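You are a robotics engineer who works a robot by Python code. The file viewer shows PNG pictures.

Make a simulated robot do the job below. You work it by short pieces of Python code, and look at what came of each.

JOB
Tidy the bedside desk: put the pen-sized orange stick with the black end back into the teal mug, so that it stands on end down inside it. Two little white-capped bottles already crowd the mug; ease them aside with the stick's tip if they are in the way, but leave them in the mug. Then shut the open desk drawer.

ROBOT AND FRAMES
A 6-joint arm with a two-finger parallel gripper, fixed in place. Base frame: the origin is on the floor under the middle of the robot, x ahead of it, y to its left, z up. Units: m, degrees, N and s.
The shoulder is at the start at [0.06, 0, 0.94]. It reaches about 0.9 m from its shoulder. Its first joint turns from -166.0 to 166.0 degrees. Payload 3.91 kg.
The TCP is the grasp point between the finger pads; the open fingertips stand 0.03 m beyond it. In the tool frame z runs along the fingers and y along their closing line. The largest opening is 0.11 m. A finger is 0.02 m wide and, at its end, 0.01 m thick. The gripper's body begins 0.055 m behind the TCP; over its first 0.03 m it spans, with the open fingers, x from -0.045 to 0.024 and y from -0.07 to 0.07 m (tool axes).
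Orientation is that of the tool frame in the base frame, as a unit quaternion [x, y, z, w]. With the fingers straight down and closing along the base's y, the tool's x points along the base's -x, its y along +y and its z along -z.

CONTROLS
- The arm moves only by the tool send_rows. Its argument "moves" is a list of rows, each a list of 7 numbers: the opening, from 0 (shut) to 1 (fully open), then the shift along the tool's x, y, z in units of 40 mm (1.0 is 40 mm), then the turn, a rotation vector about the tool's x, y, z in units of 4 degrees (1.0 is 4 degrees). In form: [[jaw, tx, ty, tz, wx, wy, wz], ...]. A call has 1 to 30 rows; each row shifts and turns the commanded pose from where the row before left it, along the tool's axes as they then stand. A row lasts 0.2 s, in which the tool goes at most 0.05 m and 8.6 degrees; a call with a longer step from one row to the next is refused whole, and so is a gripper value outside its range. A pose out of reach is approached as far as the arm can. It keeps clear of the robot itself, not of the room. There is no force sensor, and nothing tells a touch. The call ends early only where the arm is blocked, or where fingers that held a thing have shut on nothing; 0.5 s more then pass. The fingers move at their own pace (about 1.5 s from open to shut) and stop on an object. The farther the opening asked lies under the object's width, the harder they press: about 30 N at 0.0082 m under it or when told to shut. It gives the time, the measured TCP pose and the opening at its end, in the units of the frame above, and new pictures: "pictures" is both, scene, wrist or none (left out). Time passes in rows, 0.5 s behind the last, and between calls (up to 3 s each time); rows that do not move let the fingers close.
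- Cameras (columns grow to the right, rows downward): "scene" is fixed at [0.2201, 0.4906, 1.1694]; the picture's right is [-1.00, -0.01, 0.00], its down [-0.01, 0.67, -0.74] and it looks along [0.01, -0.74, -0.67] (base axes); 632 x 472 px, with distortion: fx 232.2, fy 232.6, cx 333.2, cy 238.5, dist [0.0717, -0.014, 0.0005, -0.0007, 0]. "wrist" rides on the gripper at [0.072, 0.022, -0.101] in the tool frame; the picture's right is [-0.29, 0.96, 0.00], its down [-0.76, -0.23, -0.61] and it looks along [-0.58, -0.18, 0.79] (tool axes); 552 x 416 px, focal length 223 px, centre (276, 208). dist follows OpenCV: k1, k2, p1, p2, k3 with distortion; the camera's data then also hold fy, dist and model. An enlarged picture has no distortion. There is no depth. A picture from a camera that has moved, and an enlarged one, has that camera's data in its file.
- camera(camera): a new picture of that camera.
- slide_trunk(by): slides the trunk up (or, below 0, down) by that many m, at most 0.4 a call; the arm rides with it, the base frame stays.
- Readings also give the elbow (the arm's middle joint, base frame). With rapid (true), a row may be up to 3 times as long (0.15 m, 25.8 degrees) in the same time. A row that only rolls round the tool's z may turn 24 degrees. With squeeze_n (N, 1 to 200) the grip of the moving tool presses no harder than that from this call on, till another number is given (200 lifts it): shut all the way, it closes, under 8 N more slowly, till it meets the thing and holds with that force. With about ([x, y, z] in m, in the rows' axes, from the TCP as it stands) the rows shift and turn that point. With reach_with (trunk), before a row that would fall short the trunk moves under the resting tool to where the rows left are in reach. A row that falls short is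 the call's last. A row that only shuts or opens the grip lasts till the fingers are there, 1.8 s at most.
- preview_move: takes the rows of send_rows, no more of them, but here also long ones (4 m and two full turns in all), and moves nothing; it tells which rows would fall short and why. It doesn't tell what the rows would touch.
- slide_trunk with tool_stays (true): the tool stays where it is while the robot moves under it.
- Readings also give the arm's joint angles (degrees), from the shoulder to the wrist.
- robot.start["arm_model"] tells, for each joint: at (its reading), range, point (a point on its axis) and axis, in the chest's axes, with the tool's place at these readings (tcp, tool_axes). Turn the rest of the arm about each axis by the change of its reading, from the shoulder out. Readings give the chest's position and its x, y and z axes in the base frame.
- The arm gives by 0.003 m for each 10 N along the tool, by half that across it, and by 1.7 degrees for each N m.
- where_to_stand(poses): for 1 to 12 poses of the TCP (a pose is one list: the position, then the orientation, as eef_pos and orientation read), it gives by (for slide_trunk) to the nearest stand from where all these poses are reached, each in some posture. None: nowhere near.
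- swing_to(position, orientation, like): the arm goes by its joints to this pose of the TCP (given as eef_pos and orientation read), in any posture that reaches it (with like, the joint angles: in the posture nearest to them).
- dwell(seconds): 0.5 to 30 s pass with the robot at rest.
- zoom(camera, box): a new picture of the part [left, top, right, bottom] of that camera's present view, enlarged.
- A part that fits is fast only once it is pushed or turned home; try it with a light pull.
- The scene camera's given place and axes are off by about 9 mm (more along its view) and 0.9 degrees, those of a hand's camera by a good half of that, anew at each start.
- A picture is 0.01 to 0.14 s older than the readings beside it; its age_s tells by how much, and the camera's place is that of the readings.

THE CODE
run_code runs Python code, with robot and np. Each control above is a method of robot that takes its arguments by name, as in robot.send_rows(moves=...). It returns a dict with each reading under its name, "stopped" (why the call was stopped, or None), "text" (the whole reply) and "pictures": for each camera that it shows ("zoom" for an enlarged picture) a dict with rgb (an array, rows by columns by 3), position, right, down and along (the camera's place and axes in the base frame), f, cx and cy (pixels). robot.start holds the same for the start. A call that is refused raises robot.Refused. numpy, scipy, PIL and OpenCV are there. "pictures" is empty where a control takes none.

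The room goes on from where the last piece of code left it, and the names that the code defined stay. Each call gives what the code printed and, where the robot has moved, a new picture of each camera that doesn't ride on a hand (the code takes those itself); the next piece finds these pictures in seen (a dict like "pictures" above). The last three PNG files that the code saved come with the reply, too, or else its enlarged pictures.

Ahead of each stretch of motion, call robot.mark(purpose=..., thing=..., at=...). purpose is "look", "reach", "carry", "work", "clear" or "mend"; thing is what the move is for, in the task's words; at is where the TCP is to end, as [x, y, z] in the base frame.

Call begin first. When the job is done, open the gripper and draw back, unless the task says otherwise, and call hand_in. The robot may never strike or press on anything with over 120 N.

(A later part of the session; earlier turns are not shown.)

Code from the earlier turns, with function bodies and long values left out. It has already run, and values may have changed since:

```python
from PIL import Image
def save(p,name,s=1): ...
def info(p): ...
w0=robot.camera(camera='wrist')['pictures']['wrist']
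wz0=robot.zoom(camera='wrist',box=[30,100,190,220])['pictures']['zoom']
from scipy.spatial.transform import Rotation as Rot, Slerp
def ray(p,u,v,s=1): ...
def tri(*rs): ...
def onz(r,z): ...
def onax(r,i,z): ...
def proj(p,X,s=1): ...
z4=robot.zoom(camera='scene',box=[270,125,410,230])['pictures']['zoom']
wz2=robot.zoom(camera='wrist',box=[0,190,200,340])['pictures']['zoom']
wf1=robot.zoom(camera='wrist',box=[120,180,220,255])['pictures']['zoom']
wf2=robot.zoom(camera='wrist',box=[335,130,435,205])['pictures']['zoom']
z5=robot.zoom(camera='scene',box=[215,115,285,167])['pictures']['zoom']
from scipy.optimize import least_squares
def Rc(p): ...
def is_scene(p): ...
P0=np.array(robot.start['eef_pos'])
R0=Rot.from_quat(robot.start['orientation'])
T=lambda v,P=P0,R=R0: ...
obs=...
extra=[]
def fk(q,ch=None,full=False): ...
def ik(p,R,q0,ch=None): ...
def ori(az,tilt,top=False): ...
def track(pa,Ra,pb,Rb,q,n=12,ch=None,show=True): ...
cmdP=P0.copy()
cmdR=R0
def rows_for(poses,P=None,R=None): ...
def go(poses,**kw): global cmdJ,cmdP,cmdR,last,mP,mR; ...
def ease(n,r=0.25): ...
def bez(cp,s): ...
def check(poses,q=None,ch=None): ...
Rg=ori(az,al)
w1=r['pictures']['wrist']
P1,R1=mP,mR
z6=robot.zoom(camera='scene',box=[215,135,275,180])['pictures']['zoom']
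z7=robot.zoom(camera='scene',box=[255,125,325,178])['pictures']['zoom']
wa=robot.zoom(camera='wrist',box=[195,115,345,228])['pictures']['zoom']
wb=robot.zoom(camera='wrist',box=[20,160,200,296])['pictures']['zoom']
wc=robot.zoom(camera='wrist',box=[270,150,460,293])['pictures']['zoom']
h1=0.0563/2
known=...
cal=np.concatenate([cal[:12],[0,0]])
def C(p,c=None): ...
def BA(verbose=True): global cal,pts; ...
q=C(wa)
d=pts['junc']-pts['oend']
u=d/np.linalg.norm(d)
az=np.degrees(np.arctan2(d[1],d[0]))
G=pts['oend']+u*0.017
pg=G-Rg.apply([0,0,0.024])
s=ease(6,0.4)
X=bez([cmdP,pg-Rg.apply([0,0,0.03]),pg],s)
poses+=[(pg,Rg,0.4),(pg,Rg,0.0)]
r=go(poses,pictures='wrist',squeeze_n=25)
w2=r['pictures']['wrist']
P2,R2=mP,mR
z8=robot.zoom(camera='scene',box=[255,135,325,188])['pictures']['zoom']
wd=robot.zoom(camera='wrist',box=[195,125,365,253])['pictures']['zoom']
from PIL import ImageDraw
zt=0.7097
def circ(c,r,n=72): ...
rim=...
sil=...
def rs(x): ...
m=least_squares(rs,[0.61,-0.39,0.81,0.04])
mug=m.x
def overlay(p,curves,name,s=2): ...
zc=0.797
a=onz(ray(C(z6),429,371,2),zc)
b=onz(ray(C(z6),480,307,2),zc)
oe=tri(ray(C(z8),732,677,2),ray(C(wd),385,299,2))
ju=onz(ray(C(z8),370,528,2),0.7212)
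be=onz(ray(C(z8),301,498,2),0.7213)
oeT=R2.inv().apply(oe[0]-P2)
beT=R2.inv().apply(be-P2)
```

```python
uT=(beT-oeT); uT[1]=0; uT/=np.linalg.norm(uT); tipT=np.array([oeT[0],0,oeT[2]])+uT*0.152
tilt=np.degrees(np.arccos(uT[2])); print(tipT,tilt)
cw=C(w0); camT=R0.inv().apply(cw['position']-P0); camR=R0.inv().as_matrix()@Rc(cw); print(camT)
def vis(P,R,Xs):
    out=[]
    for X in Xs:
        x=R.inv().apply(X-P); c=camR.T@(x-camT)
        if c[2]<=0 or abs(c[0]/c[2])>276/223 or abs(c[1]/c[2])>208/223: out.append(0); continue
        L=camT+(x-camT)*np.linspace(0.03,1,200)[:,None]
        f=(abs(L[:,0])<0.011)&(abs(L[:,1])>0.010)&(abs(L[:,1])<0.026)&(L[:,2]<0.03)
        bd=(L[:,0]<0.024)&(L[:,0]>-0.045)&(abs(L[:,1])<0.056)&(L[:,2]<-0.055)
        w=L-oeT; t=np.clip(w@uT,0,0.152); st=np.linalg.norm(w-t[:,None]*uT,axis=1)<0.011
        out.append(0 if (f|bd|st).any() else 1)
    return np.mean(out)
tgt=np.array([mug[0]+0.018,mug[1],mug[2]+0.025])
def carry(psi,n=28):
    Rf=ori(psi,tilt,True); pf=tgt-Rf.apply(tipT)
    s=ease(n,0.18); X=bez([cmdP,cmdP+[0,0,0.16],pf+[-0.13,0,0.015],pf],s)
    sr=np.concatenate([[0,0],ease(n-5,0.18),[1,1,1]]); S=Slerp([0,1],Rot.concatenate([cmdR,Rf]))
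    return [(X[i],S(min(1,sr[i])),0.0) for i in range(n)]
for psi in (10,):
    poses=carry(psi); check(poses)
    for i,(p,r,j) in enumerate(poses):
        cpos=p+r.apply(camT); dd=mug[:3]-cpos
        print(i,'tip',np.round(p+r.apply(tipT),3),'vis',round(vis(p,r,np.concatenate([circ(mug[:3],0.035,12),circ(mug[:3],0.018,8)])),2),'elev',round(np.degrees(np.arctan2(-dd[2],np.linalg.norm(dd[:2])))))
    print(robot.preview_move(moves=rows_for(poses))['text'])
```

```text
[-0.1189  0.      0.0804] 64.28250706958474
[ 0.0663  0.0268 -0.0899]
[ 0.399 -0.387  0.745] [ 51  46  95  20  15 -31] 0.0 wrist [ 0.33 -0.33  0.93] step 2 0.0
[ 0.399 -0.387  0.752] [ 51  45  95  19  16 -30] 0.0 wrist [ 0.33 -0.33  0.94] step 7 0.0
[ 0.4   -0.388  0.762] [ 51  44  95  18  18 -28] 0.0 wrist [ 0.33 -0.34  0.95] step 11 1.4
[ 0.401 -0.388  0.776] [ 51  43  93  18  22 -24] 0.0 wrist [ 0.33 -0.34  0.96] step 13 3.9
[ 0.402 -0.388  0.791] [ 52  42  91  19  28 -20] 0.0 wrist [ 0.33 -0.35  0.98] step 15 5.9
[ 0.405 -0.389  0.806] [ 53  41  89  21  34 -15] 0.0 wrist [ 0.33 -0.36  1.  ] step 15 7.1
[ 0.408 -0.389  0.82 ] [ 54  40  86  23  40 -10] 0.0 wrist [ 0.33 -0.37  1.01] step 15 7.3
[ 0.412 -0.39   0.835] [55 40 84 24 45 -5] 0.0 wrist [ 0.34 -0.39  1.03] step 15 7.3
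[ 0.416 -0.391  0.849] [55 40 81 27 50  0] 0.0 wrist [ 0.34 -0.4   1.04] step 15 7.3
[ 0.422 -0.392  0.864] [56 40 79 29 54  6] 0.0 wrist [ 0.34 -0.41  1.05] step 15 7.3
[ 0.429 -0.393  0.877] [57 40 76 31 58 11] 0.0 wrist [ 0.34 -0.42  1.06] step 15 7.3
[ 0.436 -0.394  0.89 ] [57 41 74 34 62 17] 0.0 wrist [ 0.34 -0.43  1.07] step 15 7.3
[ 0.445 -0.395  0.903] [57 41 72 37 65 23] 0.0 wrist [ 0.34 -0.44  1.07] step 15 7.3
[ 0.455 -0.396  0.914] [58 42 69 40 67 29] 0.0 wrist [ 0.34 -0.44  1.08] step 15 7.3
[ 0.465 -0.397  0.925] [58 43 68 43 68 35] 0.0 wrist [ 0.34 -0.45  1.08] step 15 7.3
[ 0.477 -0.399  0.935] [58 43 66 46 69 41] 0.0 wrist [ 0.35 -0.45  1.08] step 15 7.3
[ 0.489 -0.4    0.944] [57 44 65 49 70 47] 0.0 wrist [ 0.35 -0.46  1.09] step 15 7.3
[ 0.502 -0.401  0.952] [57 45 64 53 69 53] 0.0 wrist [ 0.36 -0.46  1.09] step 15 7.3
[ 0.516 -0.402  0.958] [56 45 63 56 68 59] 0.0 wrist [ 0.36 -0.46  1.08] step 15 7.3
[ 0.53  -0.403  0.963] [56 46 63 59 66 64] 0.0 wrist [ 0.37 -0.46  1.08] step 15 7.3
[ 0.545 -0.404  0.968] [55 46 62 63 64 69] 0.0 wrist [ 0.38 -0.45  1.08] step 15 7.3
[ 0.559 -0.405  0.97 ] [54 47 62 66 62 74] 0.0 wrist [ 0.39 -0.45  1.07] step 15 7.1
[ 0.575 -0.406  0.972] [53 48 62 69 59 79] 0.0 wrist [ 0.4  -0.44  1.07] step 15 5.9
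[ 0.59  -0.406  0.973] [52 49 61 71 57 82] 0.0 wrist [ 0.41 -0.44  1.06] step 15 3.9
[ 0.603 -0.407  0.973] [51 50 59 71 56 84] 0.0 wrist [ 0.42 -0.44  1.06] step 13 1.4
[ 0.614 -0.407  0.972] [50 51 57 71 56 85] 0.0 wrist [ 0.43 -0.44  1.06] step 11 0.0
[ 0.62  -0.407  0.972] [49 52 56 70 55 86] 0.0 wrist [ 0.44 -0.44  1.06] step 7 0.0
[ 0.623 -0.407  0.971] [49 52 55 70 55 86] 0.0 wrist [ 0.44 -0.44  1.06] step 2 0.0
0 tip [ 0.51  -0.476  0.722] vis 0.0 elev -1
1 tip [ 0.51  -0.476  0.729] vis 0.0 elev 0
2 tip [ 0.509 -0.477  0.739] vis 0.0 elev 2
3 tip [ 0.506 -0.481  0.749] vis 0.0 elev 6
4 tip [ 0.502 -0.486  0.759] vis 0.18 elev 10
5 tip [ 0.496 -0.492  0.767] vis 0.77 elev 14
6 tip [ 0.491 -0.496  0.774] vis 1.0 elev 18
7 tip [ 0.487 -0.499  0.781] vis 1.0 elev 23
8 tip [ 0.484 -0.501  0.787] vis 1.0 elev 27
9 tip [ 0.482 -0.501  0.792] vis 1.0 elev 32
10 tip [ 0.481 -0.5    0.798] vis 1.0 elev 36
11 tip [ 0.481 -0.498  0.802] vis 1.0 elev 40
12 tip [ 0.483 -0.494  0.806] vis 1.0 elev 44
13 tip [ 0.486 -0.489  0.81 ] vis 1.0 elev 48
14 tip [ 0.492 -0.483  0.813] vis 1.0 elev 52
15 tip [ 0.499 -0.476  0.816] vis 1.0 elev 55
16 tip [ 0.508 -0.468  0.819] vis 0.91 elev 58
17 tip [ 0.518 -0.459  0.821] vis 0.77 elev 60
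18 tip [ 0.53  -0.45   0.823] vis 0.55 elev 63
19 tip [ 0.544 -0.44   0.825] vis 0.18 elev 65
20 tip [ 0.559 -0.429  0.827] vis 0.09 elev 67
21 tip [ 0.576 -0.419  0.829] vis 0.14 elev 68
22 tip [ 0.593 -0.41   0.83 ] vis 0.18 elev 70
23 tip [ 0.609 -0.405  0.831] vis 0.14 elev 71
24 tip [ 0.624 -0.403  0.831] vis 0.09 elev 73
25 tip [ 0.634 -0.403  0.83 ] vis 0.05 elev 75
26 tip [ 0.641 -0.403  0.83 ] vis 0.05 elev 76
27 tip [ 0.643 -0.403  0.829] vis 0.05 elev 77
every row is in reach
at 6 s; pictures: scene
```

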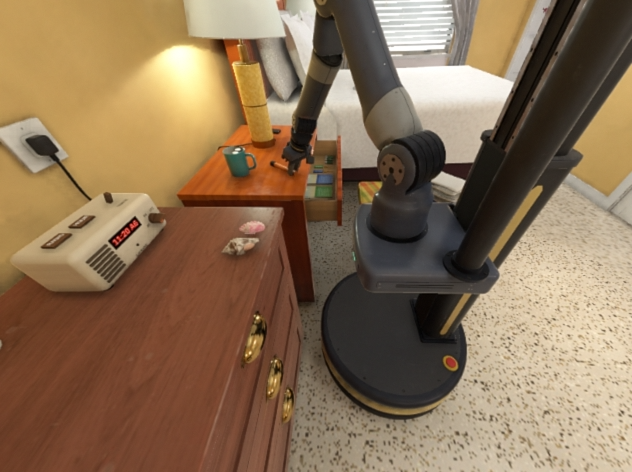

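```python
full=[(cmdP,cmdR,0.0)]+poses
FP=np.array([p for p,_,_ in full]); FS=Slerp(np.arange(len(full)),Rot.concatenate([r for _,r,_ in full]))
from scipy.interpolate import CubicSpline
FC=CubicSpline(np.arange(len(full)),FP)
ts=[2,3.4]+list(3.4+1.13*np.arange(1,12))+[16.6,16.9]
p1=[(FC(t),FS(t),0.0) for t in ts]
check(p1)
robot.mark(purpose='carry',thing='orange stick into the teal mug',at=list(map(float,FP[-1]-[0,0,0.112])))
r=go(p1,pictures='wrist'); w3=r['pictures']['wrist']; save(w3,'w3.png',2); P3,R3=mP,mR
c=proj(C(w3),mug[:3]); print(c)
we=robot.zoom(camera='wrist',box=[int(c[0]-70),int(c[1]-52),int(c[0]+70),int(c[1]+53)])['pictures']['zoom']; save(we,'we.png',2)
z9=robot.zoom(camera='scene',box=[210,85,330,175])['pictures']['zoom']; save(z9,'z9.png',2)
```

```text
[ 0.399 -0.387  0.752] [ 51  45  95  19  16 -30] 0.0 wrist [ 0.33 -0.33  0.94] step 9 0.0
[ 0.4   -0.388  0.767] [ 51  44  94  18  20 -26] 0.0 wrist [ 0.33 -0.34  0.95] step 16 2.9
[ 0.401 -0.388  0.783] [ 52  42  92  19  25 -22] 0.0 wrist [ 0.33 -0.35  0.97] step 16 5.5
[ 0.404 -0.388  0.8  ] [ 53  41  90  20  32 -17] 0.0 wrist [ 0.33 -0.36  0.99] step 17 7.5
[ 0.407 -0.389  0.817] [ 54  40  87  22  38 -11] 0.0 wrist [ 0.33 -0.37  1.01] step 17 8.2
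[ 0.411 -0.39   0.834] [54 40 84 24 44 -5] 0.0 wrist [ 0.34 -0.39  1.02] step 17 8.2
[ 0.417 -0.391  0.85 ] [55 40 81 27 50  1] 0.0 wrist [ 0.34 -0.4   1.04] step 17 8.2
[ 0.423 -0.392  0.866] [56 40 78 29 55  7] 0.0 wrist [ 0.34 -0.41  1.05] step 17 8.2
[ 0.431 -0.393  0.881] [57 41 75 32 59 13] 0.0 wrist [ 0.34 -0.42  1.06] step 17 8.2
[ 0.44  -0.394  0.896] [57 41 73 35 63 20] 0.0 wrist [ 0.34 -0.43  1.07] step 17 8.2
[ 0.45  -0.396  0.91 ] [57 42 70 38 66 26] 0.0 wrist [ 0.34 -0.44  1.08] step 17 8.2
[ 0.462 -0.397  0.922] [58 42 68 42 68 33] 0.0 wrist [ 0.34 -0.45  1.08] step 17 8.2
[ 0.475 -0.399  0.934] [58 43 66 45 69 40] 0.0 wrist [ 0.35 -0.45  1.08] step 17 8.2
[ 0.484 -0.4    0.941] [57 44 65 48 70 45] 0.0 wrist [ 0.35 -0.45  1.09] step 12 5.6
[ 0.488 -0.4    0.943] [57 44 65 49 70 46] 0.0 wrist [ 0.35 -0.45  1.09] step 5 2.2
clock: 10.0
eef_pos: [0.4881, -0.4014, 0.9421]
orientation: [0.802, 0.453, 0.387, 0.049]
opening: 0.0217
joint angles: [57.4, 44.2, 0.0, 64.3, 48.9, 69.9, 46.6]
elbow: [0.1877, -0.1961, 1.2195]
joints allow a turn about the tool's z of: [120.0, -210.0]
trunk travel left (down, up): [-0.38, 0.21]
chest position: [0.0014, -0.0008, 0.9386]
chest axes: [[1.0, 0.0, -0.0005], [0.0, 1.0, 0.0007], [0.0005, -0.0007, 1.0]]
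stopped None err mm [ 0.3672 -1.5127 -1.0554] deg [0.1005 0.1141 0.1806]
[308.9119 140.3819]
at 10 s; pictures: scene, w3.png, we.png, z9.png
```

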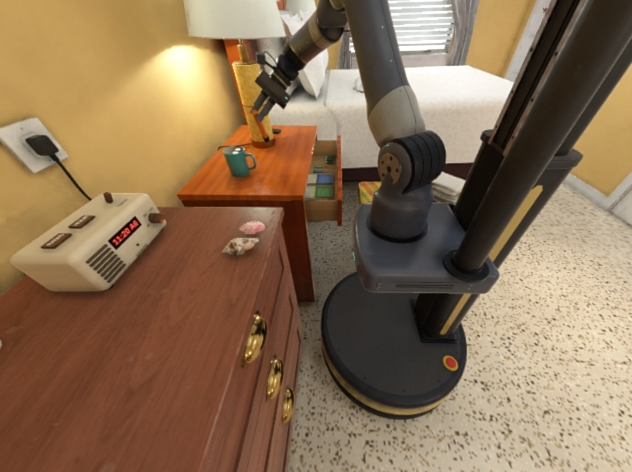

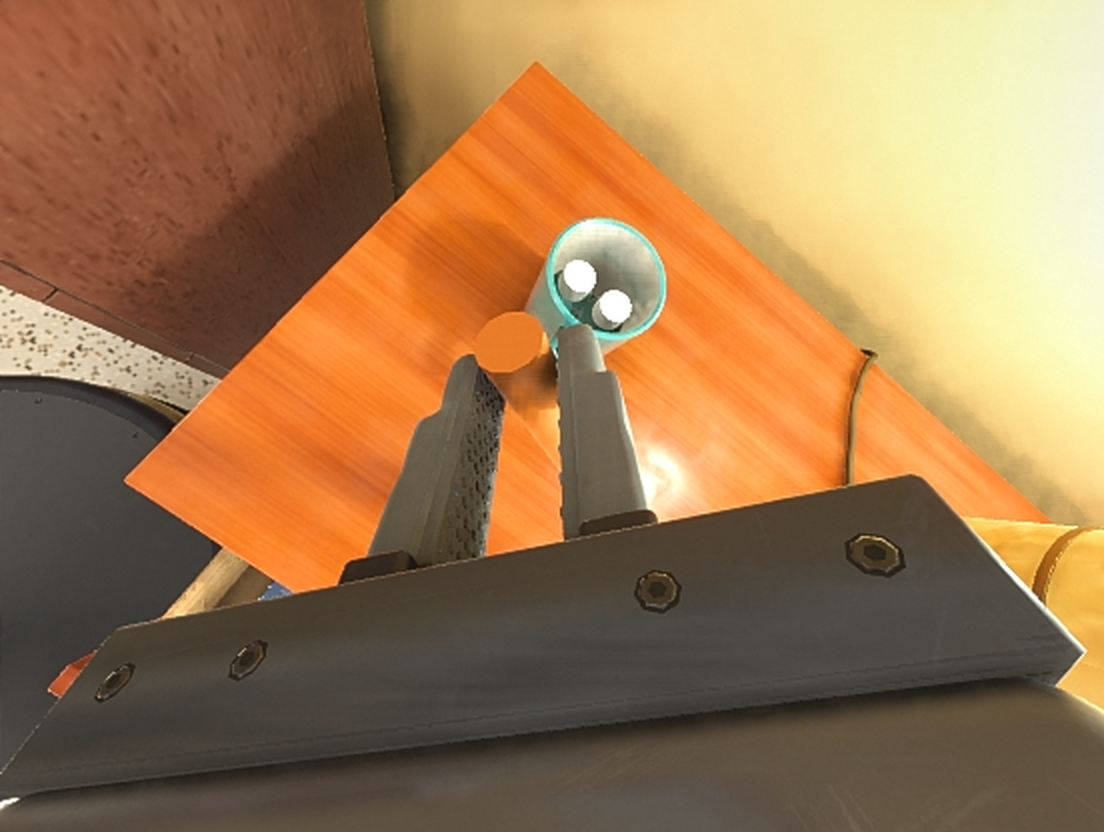

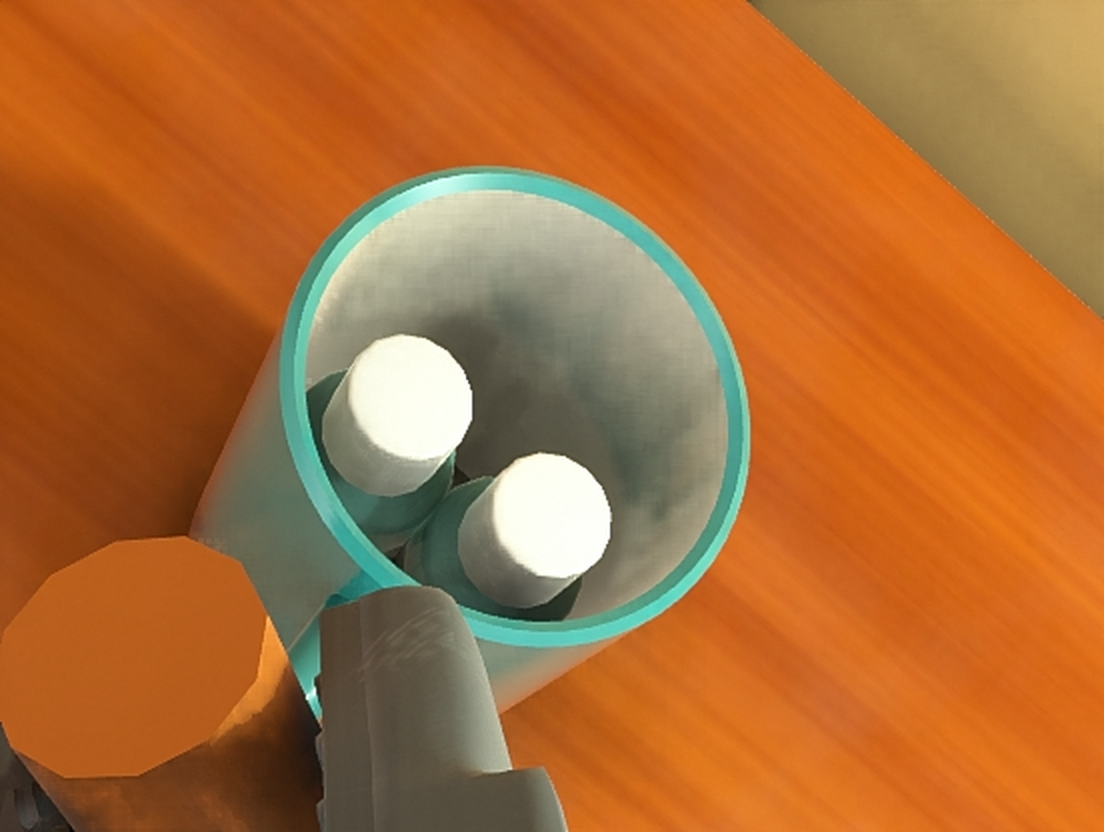

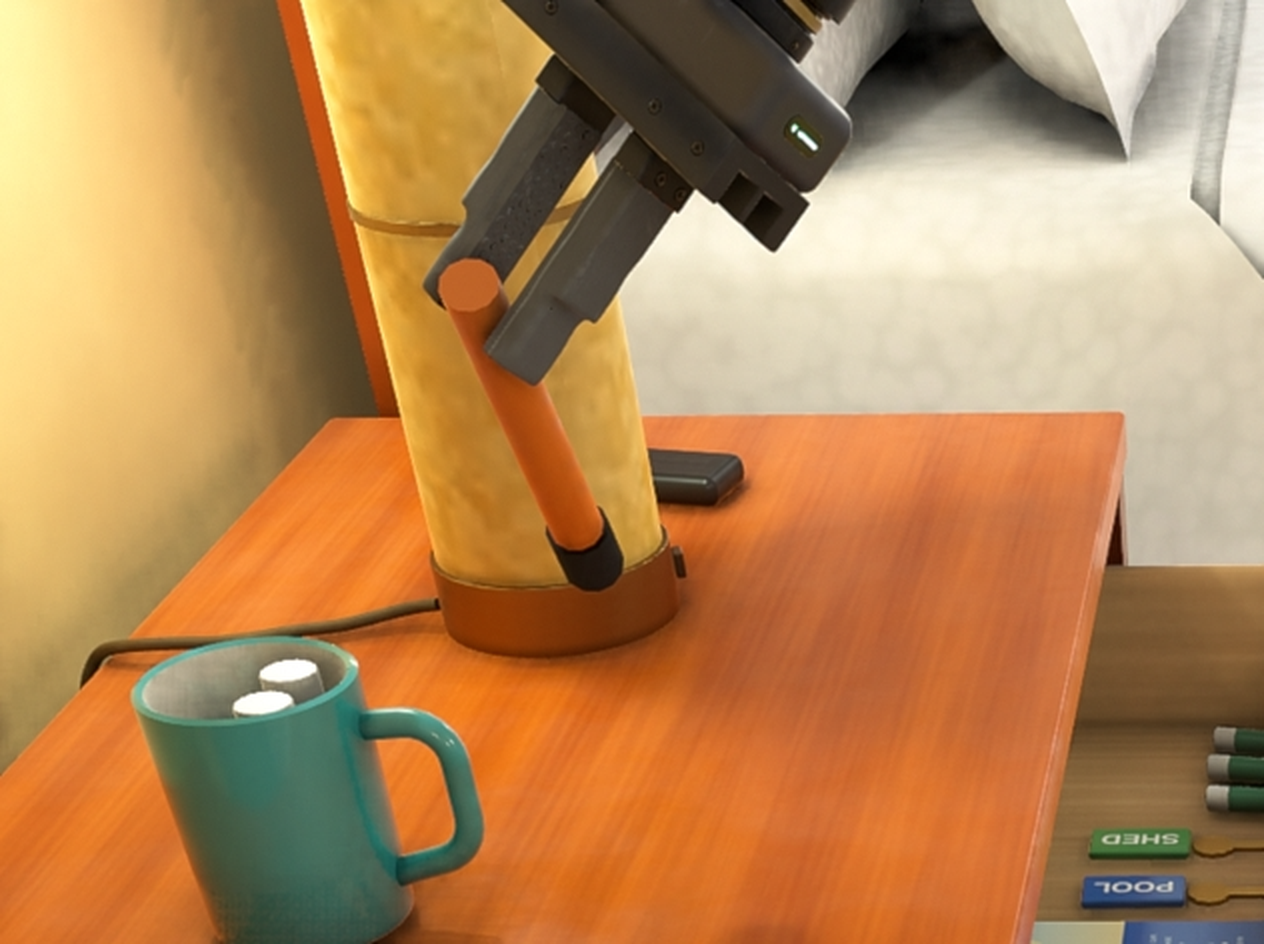

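```python
obs['capA']=[(z6,(429,371),2),(we,(411,397),2)]
obs['capB']=[(z6,(480,307),2),(we,(551,515),2)]
obs['corner'].append((w3,(124,481),2))
BA(False)
rim2=rim+[(we,uv) for uv in [(485,166),(750,425),(550,647),(279,370),(345,222),(660,237),(700,575)]]
rim_old=rim; rim=rim2
m=least_squares(rs,mug); print(m.x,m.fun*1000); mug=m.x
inn=np.array([onz(ray(C(we),*uv,2),mug[2]) for uv in [(485,191),(727,425),(545,621),(305,375),(365,238),(645,256),(683,556),(350,515)]])
mi=least_squares(lambda x:np.linalg.norm(inn[:,:2]-x[:2],axis=1)-x[2],[*mug[:2],0.035]); print('inner',mi.x,mi.fun*1000)
a,b=pts['capA'],pts['capB']; print(a-mug[:3],b-mug[:3])
overlay(we,[circ(mug[:3],mug[3]),circ(a,0.011),circ(b,0.011),circ(a-[0,0,0.018],0.011),circ(b-[0,0,0.018],0.011),circ(a-[0,0,0.024],0.0148),circ(b-[0,0,0.024],0.0148),circ([*mug[:2],zt+0.006],0.034)],'o1.png')
overlay(z9,[np.array([P3+R3.apply([oeT[0],0,oeT[2]]),P3+R3.apply(tipT)])],'o2.png')
```

```text
cal [ 0.0004  0.0048 -0.0051 -0.0044 -0.0093  0.0047  0.0063 -0.0043  0.0128
  0.0063  0.001   0.001  -0.0017 -0.0006] sd [0.0022 0.0024 0.0034 0.002  0.0019 0.0035 0.0004 0.0011 0.0012 0.0027
 0.0024 0.0022 0.0013 0.0028] cost 17.777331826394796
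corner [ 0.3478 -0.236   0.7104] [0.0007 0.0007 0.0014]
oend [ 0.3938 -0.3828  0.7209] [0.0008 0.0011 0.0015]
junc [ 0.4908 -0.4606  0.7213] [0.0013 0.0015 0.0015]
cord [ 0.6532 -0.6953  0.7227] [0.0058 0.0131 0.0066]
farl [ 0.8048 -1.014   0.7104] [0.0034 0.0061 0.0017]
farr [ 0.3496 -1.0131  0.7103] [0.0019 0.008  0.0016]
dr_far_out [ 0.2041 -0.9809  0.6636] [0.0022 0.0113 0.0033]
dr_far_in [ 0.2223 -0.9808  0.6636] [0.002  0.0113 0.0033]
pool [ 0.3319 -0.7207  0.5654] [0.0013 0.0107 0.0068]
shed [ 0.3321 -0.7759  0.5654] [0.0013 0.0119 0.0068]
green_far [ 0.2492 -0.56    0.5626] [0.0012 0.0041 0.0041]
capA [ 0.6113 -0.3831  0.8041] [0.0013 0.0009 0.0018]
capB [ 0.6109 -0.4117  0.8044] [0.0014 0.001  0.0019]
[ 0.6225 -0.3986  0.8064  0.0394] [ 0.5523  0.3607  2.3202  1.9393  0.0574  0.6504  1.4678  1.4473  1.2976
  0.6543  0.8943  1.1209  0.1259 -1.5743  0.0892  1.6268  0.7851 -1.0146
 -1.3332  0.2453  0.4101 -0.2918 -0.3838 -0.7224 -2.5961 -3.2328 -2.9096
 -1.0222 -0.9642]
inner [ 0.6214 -0.3974  0.0352] [ 0.0697  0.1813  0.0387  0.0594  0.0098 -0.186  -0.0832 -0.0896]
[-0.0113  0.0155 -0.0023] [-0.0116 -0.0131 -0.002 ]
at 10 s; pictures: o1.png, o2.png
```

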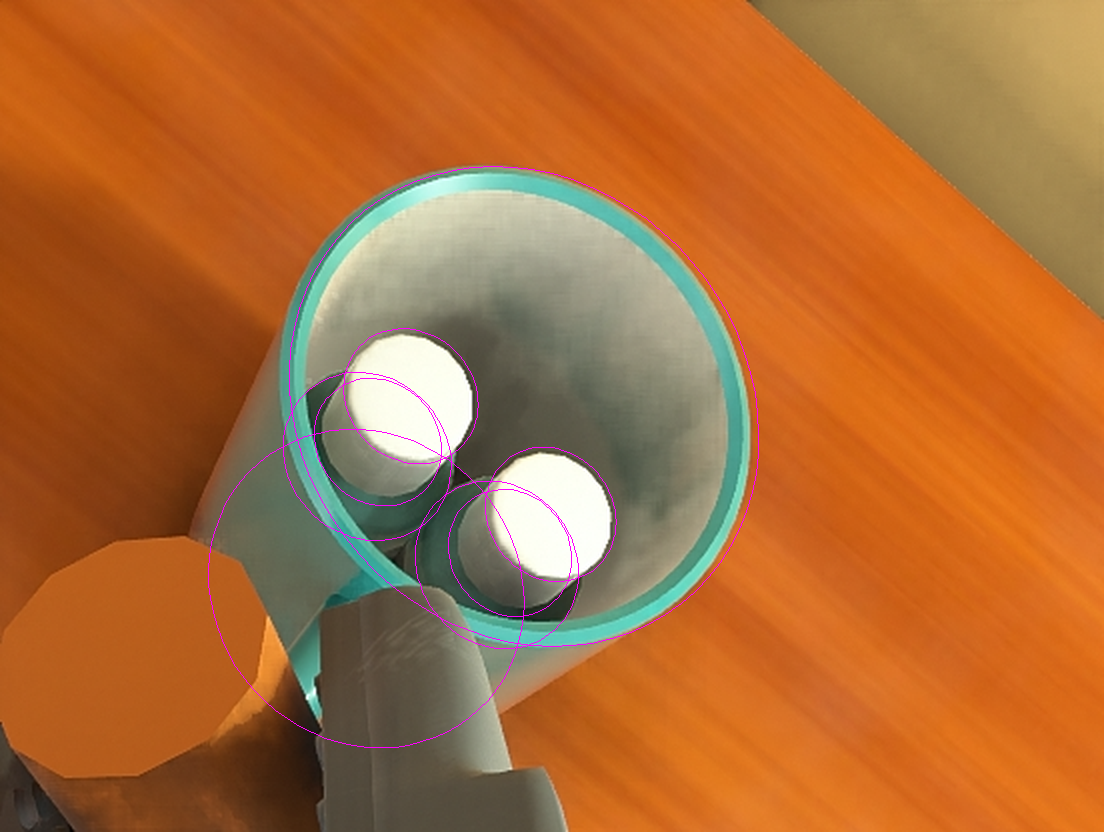

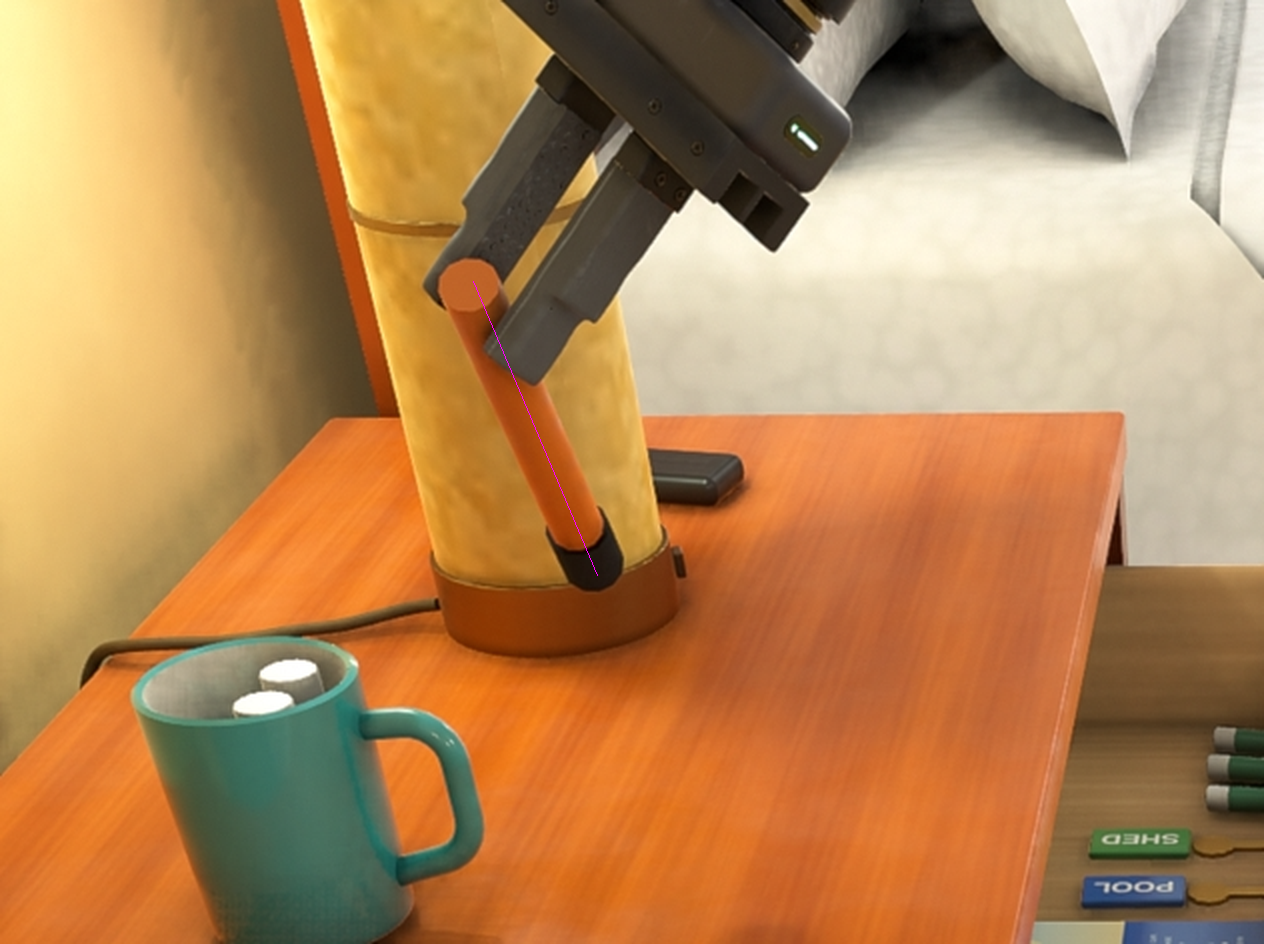

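```python
mugc=np.array([0.6218,-0.398]); zr=0.807
tipT=np.array([oeT[0],0.0005,oeT[2]])+uT*0.1505
gap=mugc+[0.0178,0]
Rf=ori(10,tilt,True); pf=np.array([*gap,zr+0.012])-Rf.apply(tipT)
n=10
s=ease(n,0.3); X=bez([cmdP,cmdP+[0.05,0,0.035],pf+[-0.03,0,0.03],pf],s)
sr=np.concatenate([ease(n-2,0.22),[1,1]]); S=Slerp([0,1],Rot.concatenate([cmdR,Rf]))
p2=[(X[i],S(min(1,sr[i])),0.0) for i in range(n)]
check(p2)
for p,r,j in p2: print(p+r.apply(tipT))
assert max(np.linalg.norm(r[4:])*4 for r in rows_for(p2))<8.6
robot.mark(purpose='carry',thing='orange stick into the teal mug',at=list(map(float,pf-[0,0,0.102])))
r=go(p2,pictures='wrist'); w4=r['pictures']['wrist']; P4,R4=mP,mR
wg=robot.zoom(camera='wrist',box=[190,140,370,276])['pictures']['zoom']; save(wg,'wg.png',2)
z10=robot.zoom(camera='scene',box=[175,85,295,180])['pictures']['zoom']
tp=P4+R4.apply(tipT); print(tp)
overlay(z10,[np.array([P4+R4.apply([oeT[0],0.0005,oeT[2]]),tp]),circ(tp,0.012),circ([*gap,zr],0.012),circ([*mugc,zr],0.039)],'o2.png')
z11=robot.zoom(camera='scene',box=[205,125,265,170])['pictures']['zoom']
overlay(z11,[circ(tp,0.012),circ([*gap,zr],0.012),circ([*mugc,zr],0.039)],'o3.png')
```

```text
[ 0.492 -0.4    0.946] [57 44 65 50 69 49] 0.0 wrist [ 0.35 -0.46  1.08] step 5 3.1
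[ 0.502 -0.4    0.953] [57 44 64 54 69 54] 0.0 wrist [ 0.35 -0.46  1.08] step 13 6.9
[ 0.518 -0.4    0.961] [56 45 64 57 68 60] 0.0 wrist [ 0.36 -0.45  1.08] step 18 7.1
[ 0.535 -0.4    0.969] [55 45 63 60 66 66] 0.0 wrist [ 0.37 -0.45  1.08] step 18 7.1
[ 0.552 -0.4    0.974] [54 46 62 63 64 71] 0.0 wrist [ 0.38 -0.45  1.08] step 18 7.1
[ 0.57  -0.401  0.977] [53 47 62 67 61 77] 0.0 wrist [ 0.4  -0.44  1.08] step 18 7.1
[ 0.588 -0.401  0.976] [51 48 61 70 57 81] 0.0 wrist [ 0.41 -0.44  1.07] step 18 6.9
[ 0.605 -0.401  0.97 ] [50 49 60 72 55 83] 0.0 wrist [ 0.42 -0.43  1.06] step 18 3.1
[ 0.616 -0.401  0.963] [49 51 58 72 55 84] 0.0 wrist [ 0.43 -0.43  1.05] step 13 0.0
[ 0.619 -0.401  0.96 ] [49 52 58 72 54 84] 0.0 wrist [ 0.44 -0.43  1.05] step 5 0.0
[ 0.5097 -0.4645  0.8206]
[ 0.5184 -0.455   0.8228]
[ 0.5326 -0.4448  0.8273]
[ 0.549  -0.4342  0.8315]
[ 0.5671 -0.4235  0.8347]
[ 0.5868 -0.4127  0.8361]
[ 0.6075 -0.4024  0.8348]
[ 0.6255 -0.3979  0.8294]
[ 0.6361 -0.398   0.8222]
[ 0.6396 -0.398   0.819 ]
clock: 12.4
eef_pos: [0.619, -0.4017, 0.9585]
orientation: [0.843, 0.075, 0.53, -0.047]
opening: 0.0217
joint angles: [49.1, 51.6, 0.0, 58.0, 71.8, 54.5, 83.4]
elbow: [0.2347, -0.1995, 1.1906]
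joints allow a turn about the tool's z of: [80.0, -250.0]
trunk travel left (down, up): [-0.38, 0.21]
chest position: [0.0016, -0.0008, 0.9386]
chest axes: [[1.0, 0.0, -0.0008], [0.0, 1.0, 0.0007], [0.0008, -0.0007, 1.0]]
stopped None err mm [ 0.022  -0.5715 -1.0034] deg [-0.009  -0.034   0.1589]
[ 0.6397 -0.3985  0.818 ]
at 12 s; pictures: scene, wg.png, o2.png, o3.png
```

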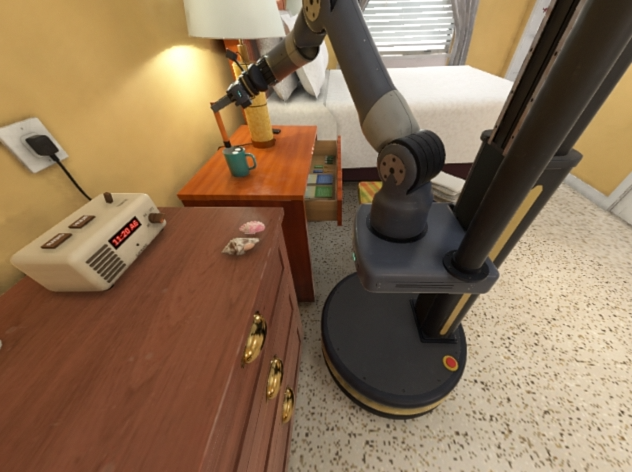

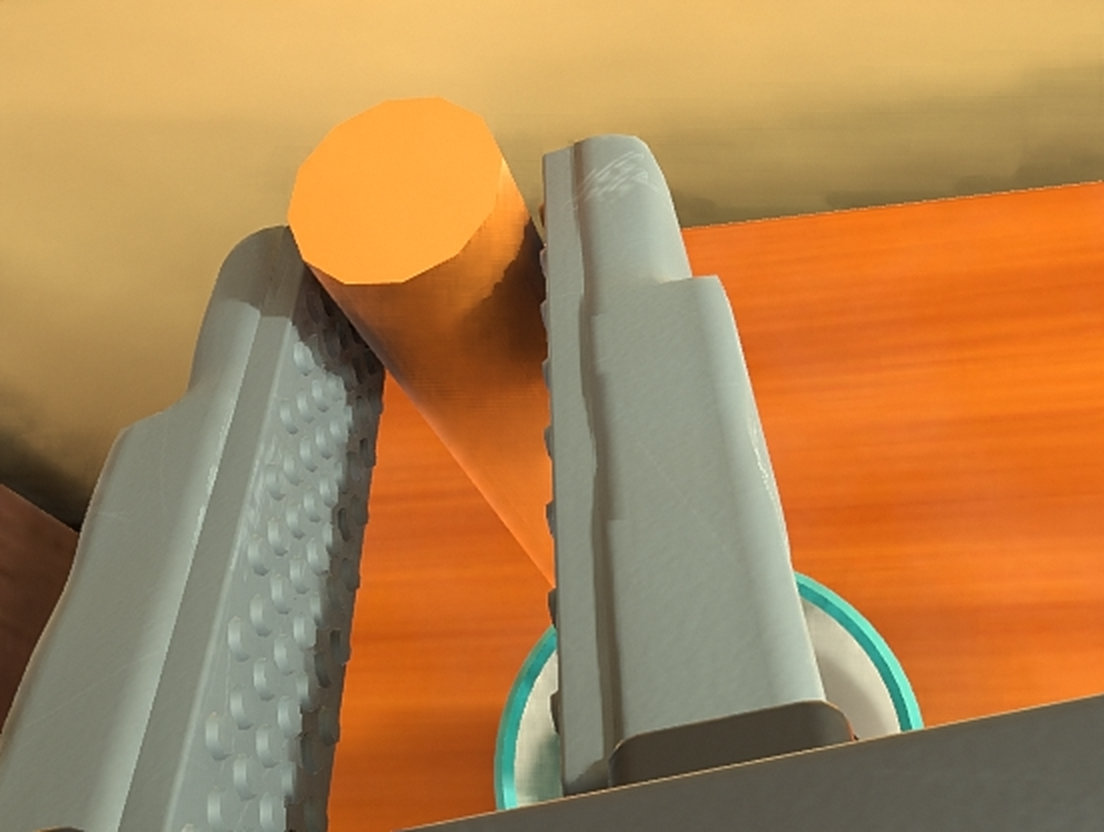

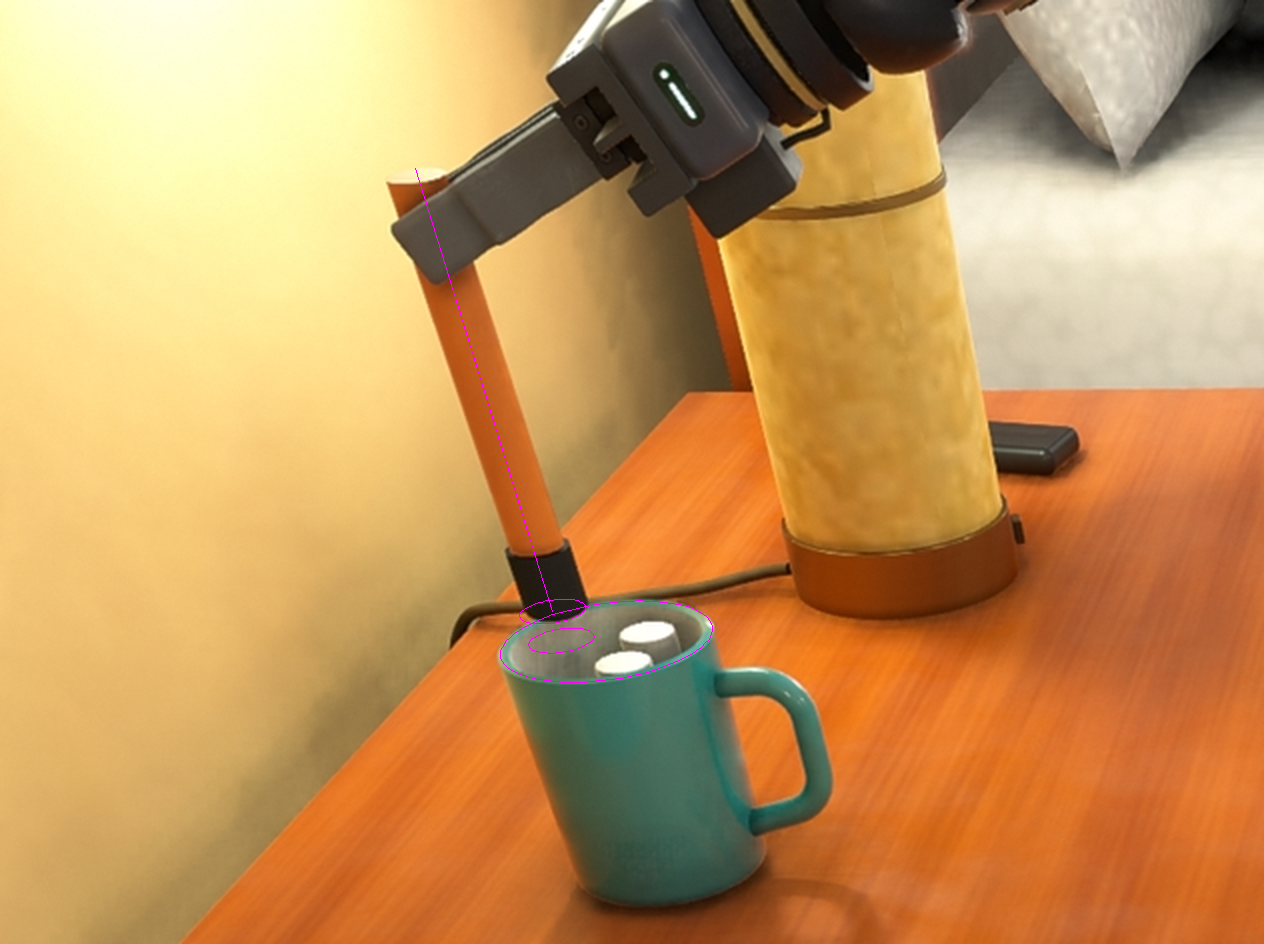

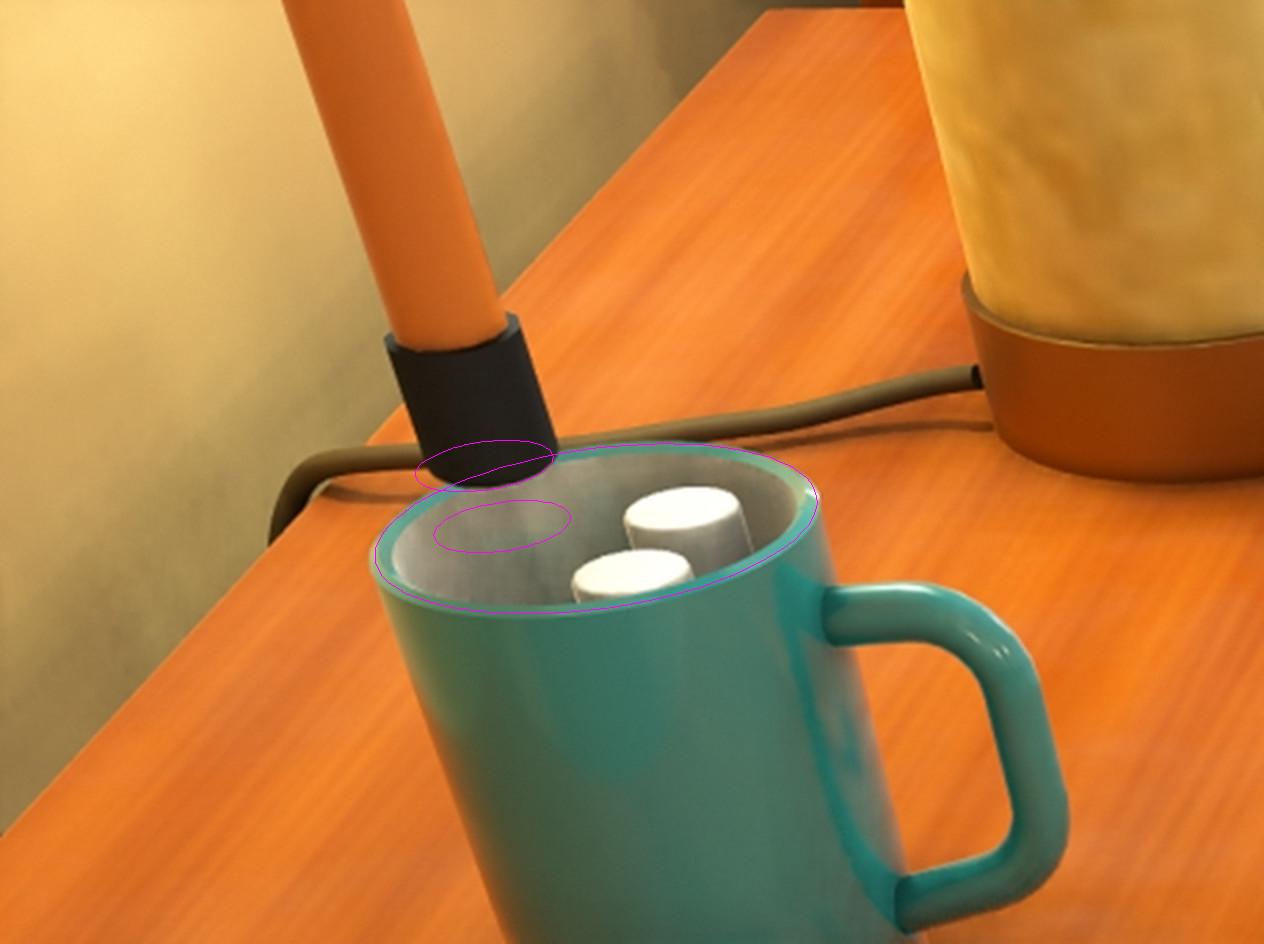

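```python
pd=cmdP+[0.0003,0.0004,-0.1015]
dz=np.cumsum([5,11,15,16,16,14,11,7,4,2.5]); dz/=dz[-1]
p3=[(cmdP+(pd-cmdP)*t,Rf,0.0) for t in dz]
robot.mark(purpose='carry',thing='orange stick into the teal mug',at=list(map(float,pd)))
r=go(p3,pictures='wrist'); w5=r['pictures']['wrist']; P5,R5=mP,mR
wh=robot.zoom(camera='wrist',box=[190,140,370,276])['pictures']['zoom']; save(wh,'wh.png',2)
tp=P5+R5.apply(tipT); print(tp)
z12=robot.zoom(camera='scene',box=[200,120,280,182])['pictures']['zoom']
overlay(z12,[np.array([P5+R5.apply([oeT[0],0.0005,oeT[2]]),tp]),circ(tp,0.012),circ([*mugc,zr],0.039)],'o3.png')
```

```text
clock: 14.7
eef_pos: [0.6185, -0.4025, 0.8595]
orientation: [0.843, 0.075, 0.53, -0.046]
opening: 0.0217
joint angles: [49.0, 60.0, 0.0, 60.9, 80.2, 51.7, 69.6]
elbow: [0.2565, -0.2248, 1.1481]
joints allow a turn about the tool's z of: [100.0, -240.0]
trunk travel left (down, up): [-0.38, 0.21]
chest position: [0.0017, -0.0009, 0.9386]
chest axes: [[1.0, 0.0, -0.0008], [0.0, 1.0, 0.0007], [0.0008, -0.0007, 1.0]]
stopped None err mm [-0.778  -1.7715  1.4966] deg [-0.1057 -0.0425  0.0982]
[ 0.6392 -0.3996  0.719 ]
at 15 s; pictures: scene, wh.png, o3.png
```

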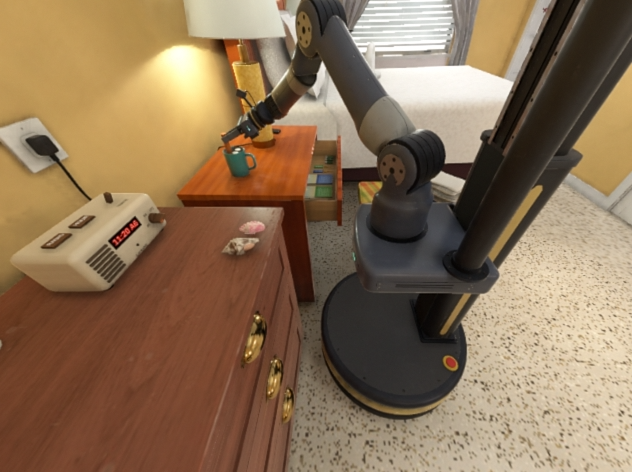

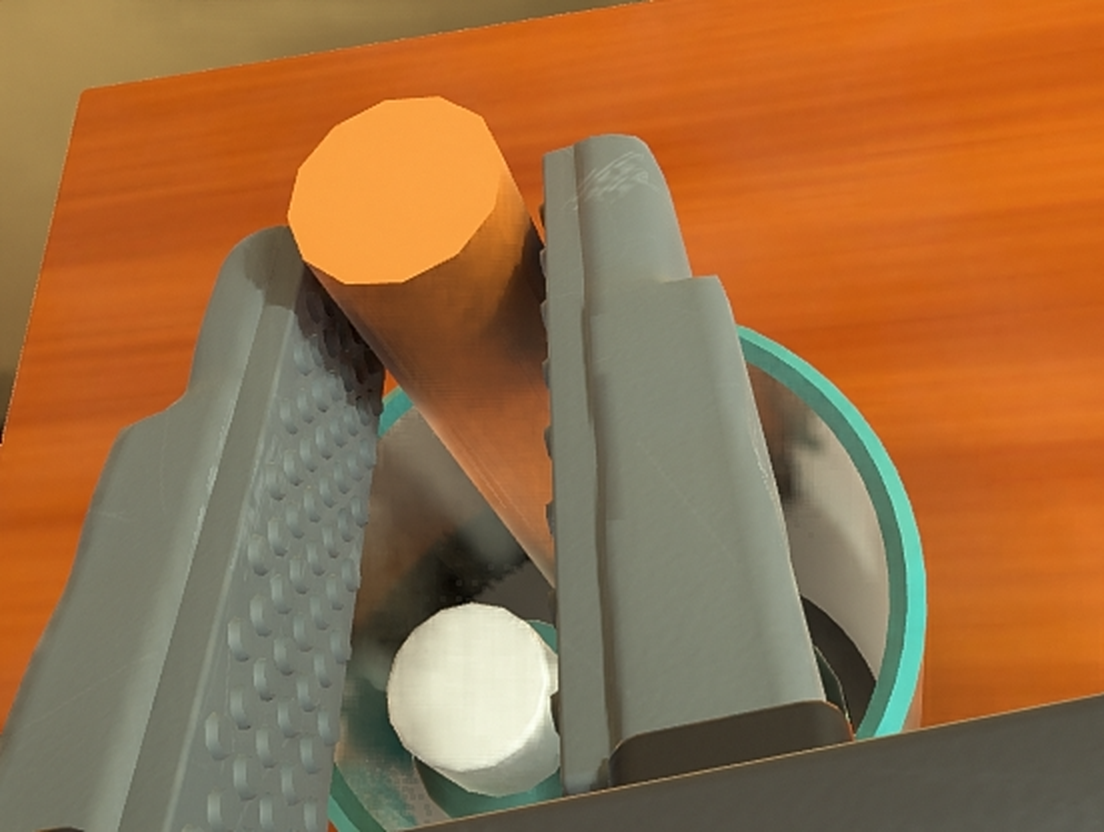

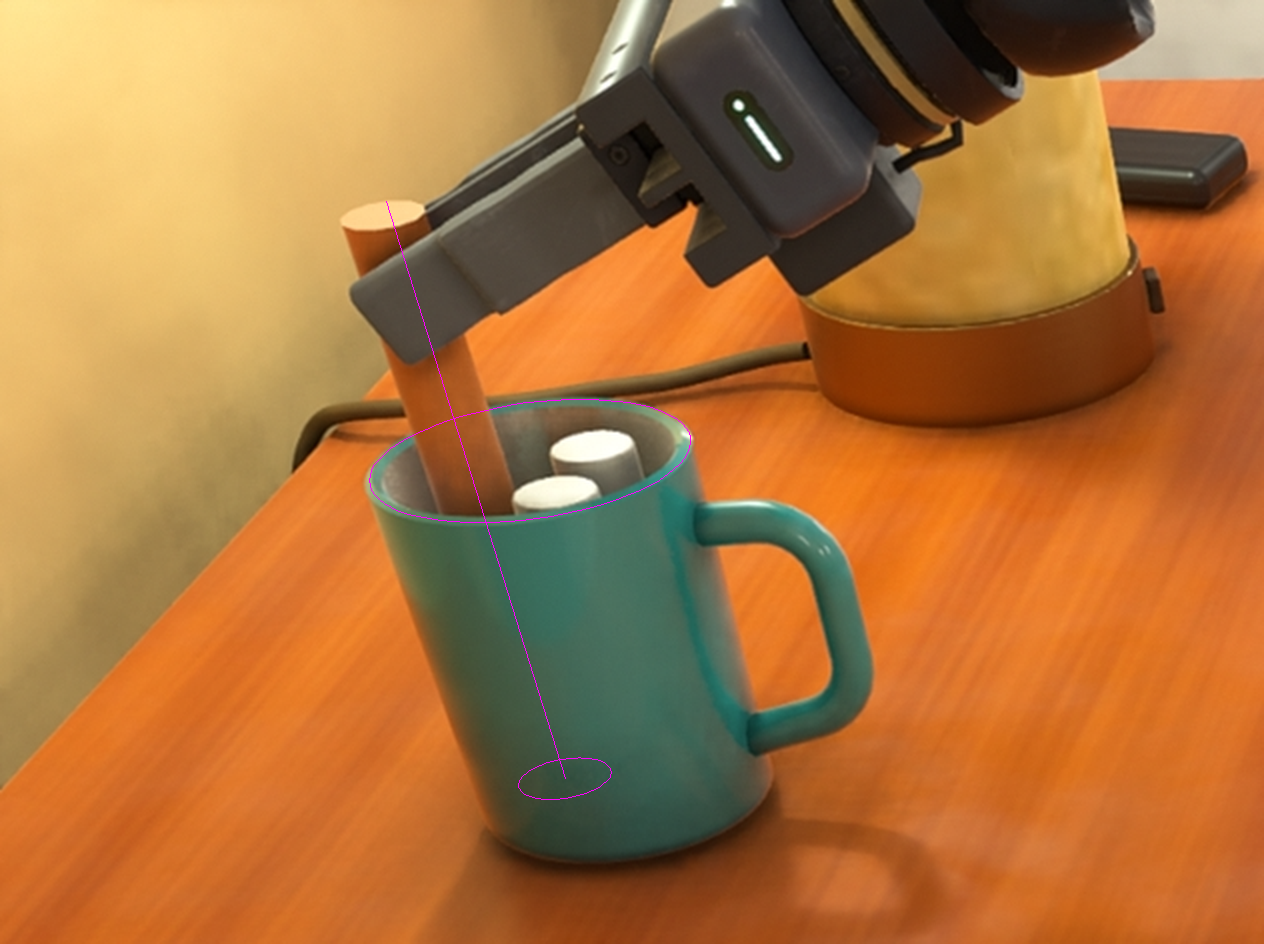

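```python
for zz in (0.712,0.716,0.72,0.724):
    print(zz,[round(float(np.linalg.norm(onz(ray(C(wh),*uv,2),zz)[:2]-mugc)),4) for uv in [(805,597),(850,640),(875,682),(520,562)]])
pd2=cmdP+[0,0,-0.002]
pb=pd2+np.array([-0.135,-0.03,0.035])
robot.mark(purpose='clear',thing='orange stick standing in the teal mug',at=list(map(float,pb)))
s=ease(7,0.35); X=bez([pd2,pd2-Rf.apply([0,0,0.07]),pb],s)
p4=[(pd2,Rf,0.0),(pd2,Rf,0.45)]+[(x,Rf,0.45) for x in X]
r=go(p4,pictures='wrist'); w6=r['pictures']['wrist']; P6,R6=mP,mR; save(w6,'w6.png',2)
c=proj(C(w6),[*mugc,zr]); print(c)
wi=robot.zoom(camera='wrist',box=[int(c[0]-100),int(c[1]-95),int(c[0]+100),int(c[1]+55)])['pictures']['zoom']; save(wi,'wi.png',2)
z13=robot.zoom(camera='scene',box=[200,120,280,182])['pictures']['zoom']; save(z13,'z13.png',2)
```

```text
0.712 [0.0383, 0.0368, 0.0356, 0.0548]
0.716 [0.0373, 0.0362, 0.0352, 0.0529]
0.72 [0.0364, 0.0355, 0.0349, 0.051]
0.724 [0.0355, 0.035, 0.0345, 0.0491]
clock: 17.3
eef_pos: [0.4848, -0.4324, 0.891]
orientation: [0.843, 0.075, 0.53, -0.047]
opening: 0.0498
joint angles: [62.5, 50.5, 0.0, 73.7, 76.5, 62.1, 63.1]
elbow: [0.1801, -0.2329, 1.1951]
joints allow a turn about the tool's z of: [110.0, -230.0]
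trunk travel left (down, up): [-0.38, 0.21]
chest position: [0.0013, -0.0009, 0.9386]
chest axes: [[1.0, 0.0, -0.0004], [0.0, 1.0, 0.0008], [0.0004, -0.0008, 1.0]]
stopped None err mm [ 0.522  -1.6715 -0.0034] deg [-0.009  -0.034   0.1589]
[266.4981 135.5424]
at 17 s; pictures: scene, w6.png, wi.png, z13.png
```

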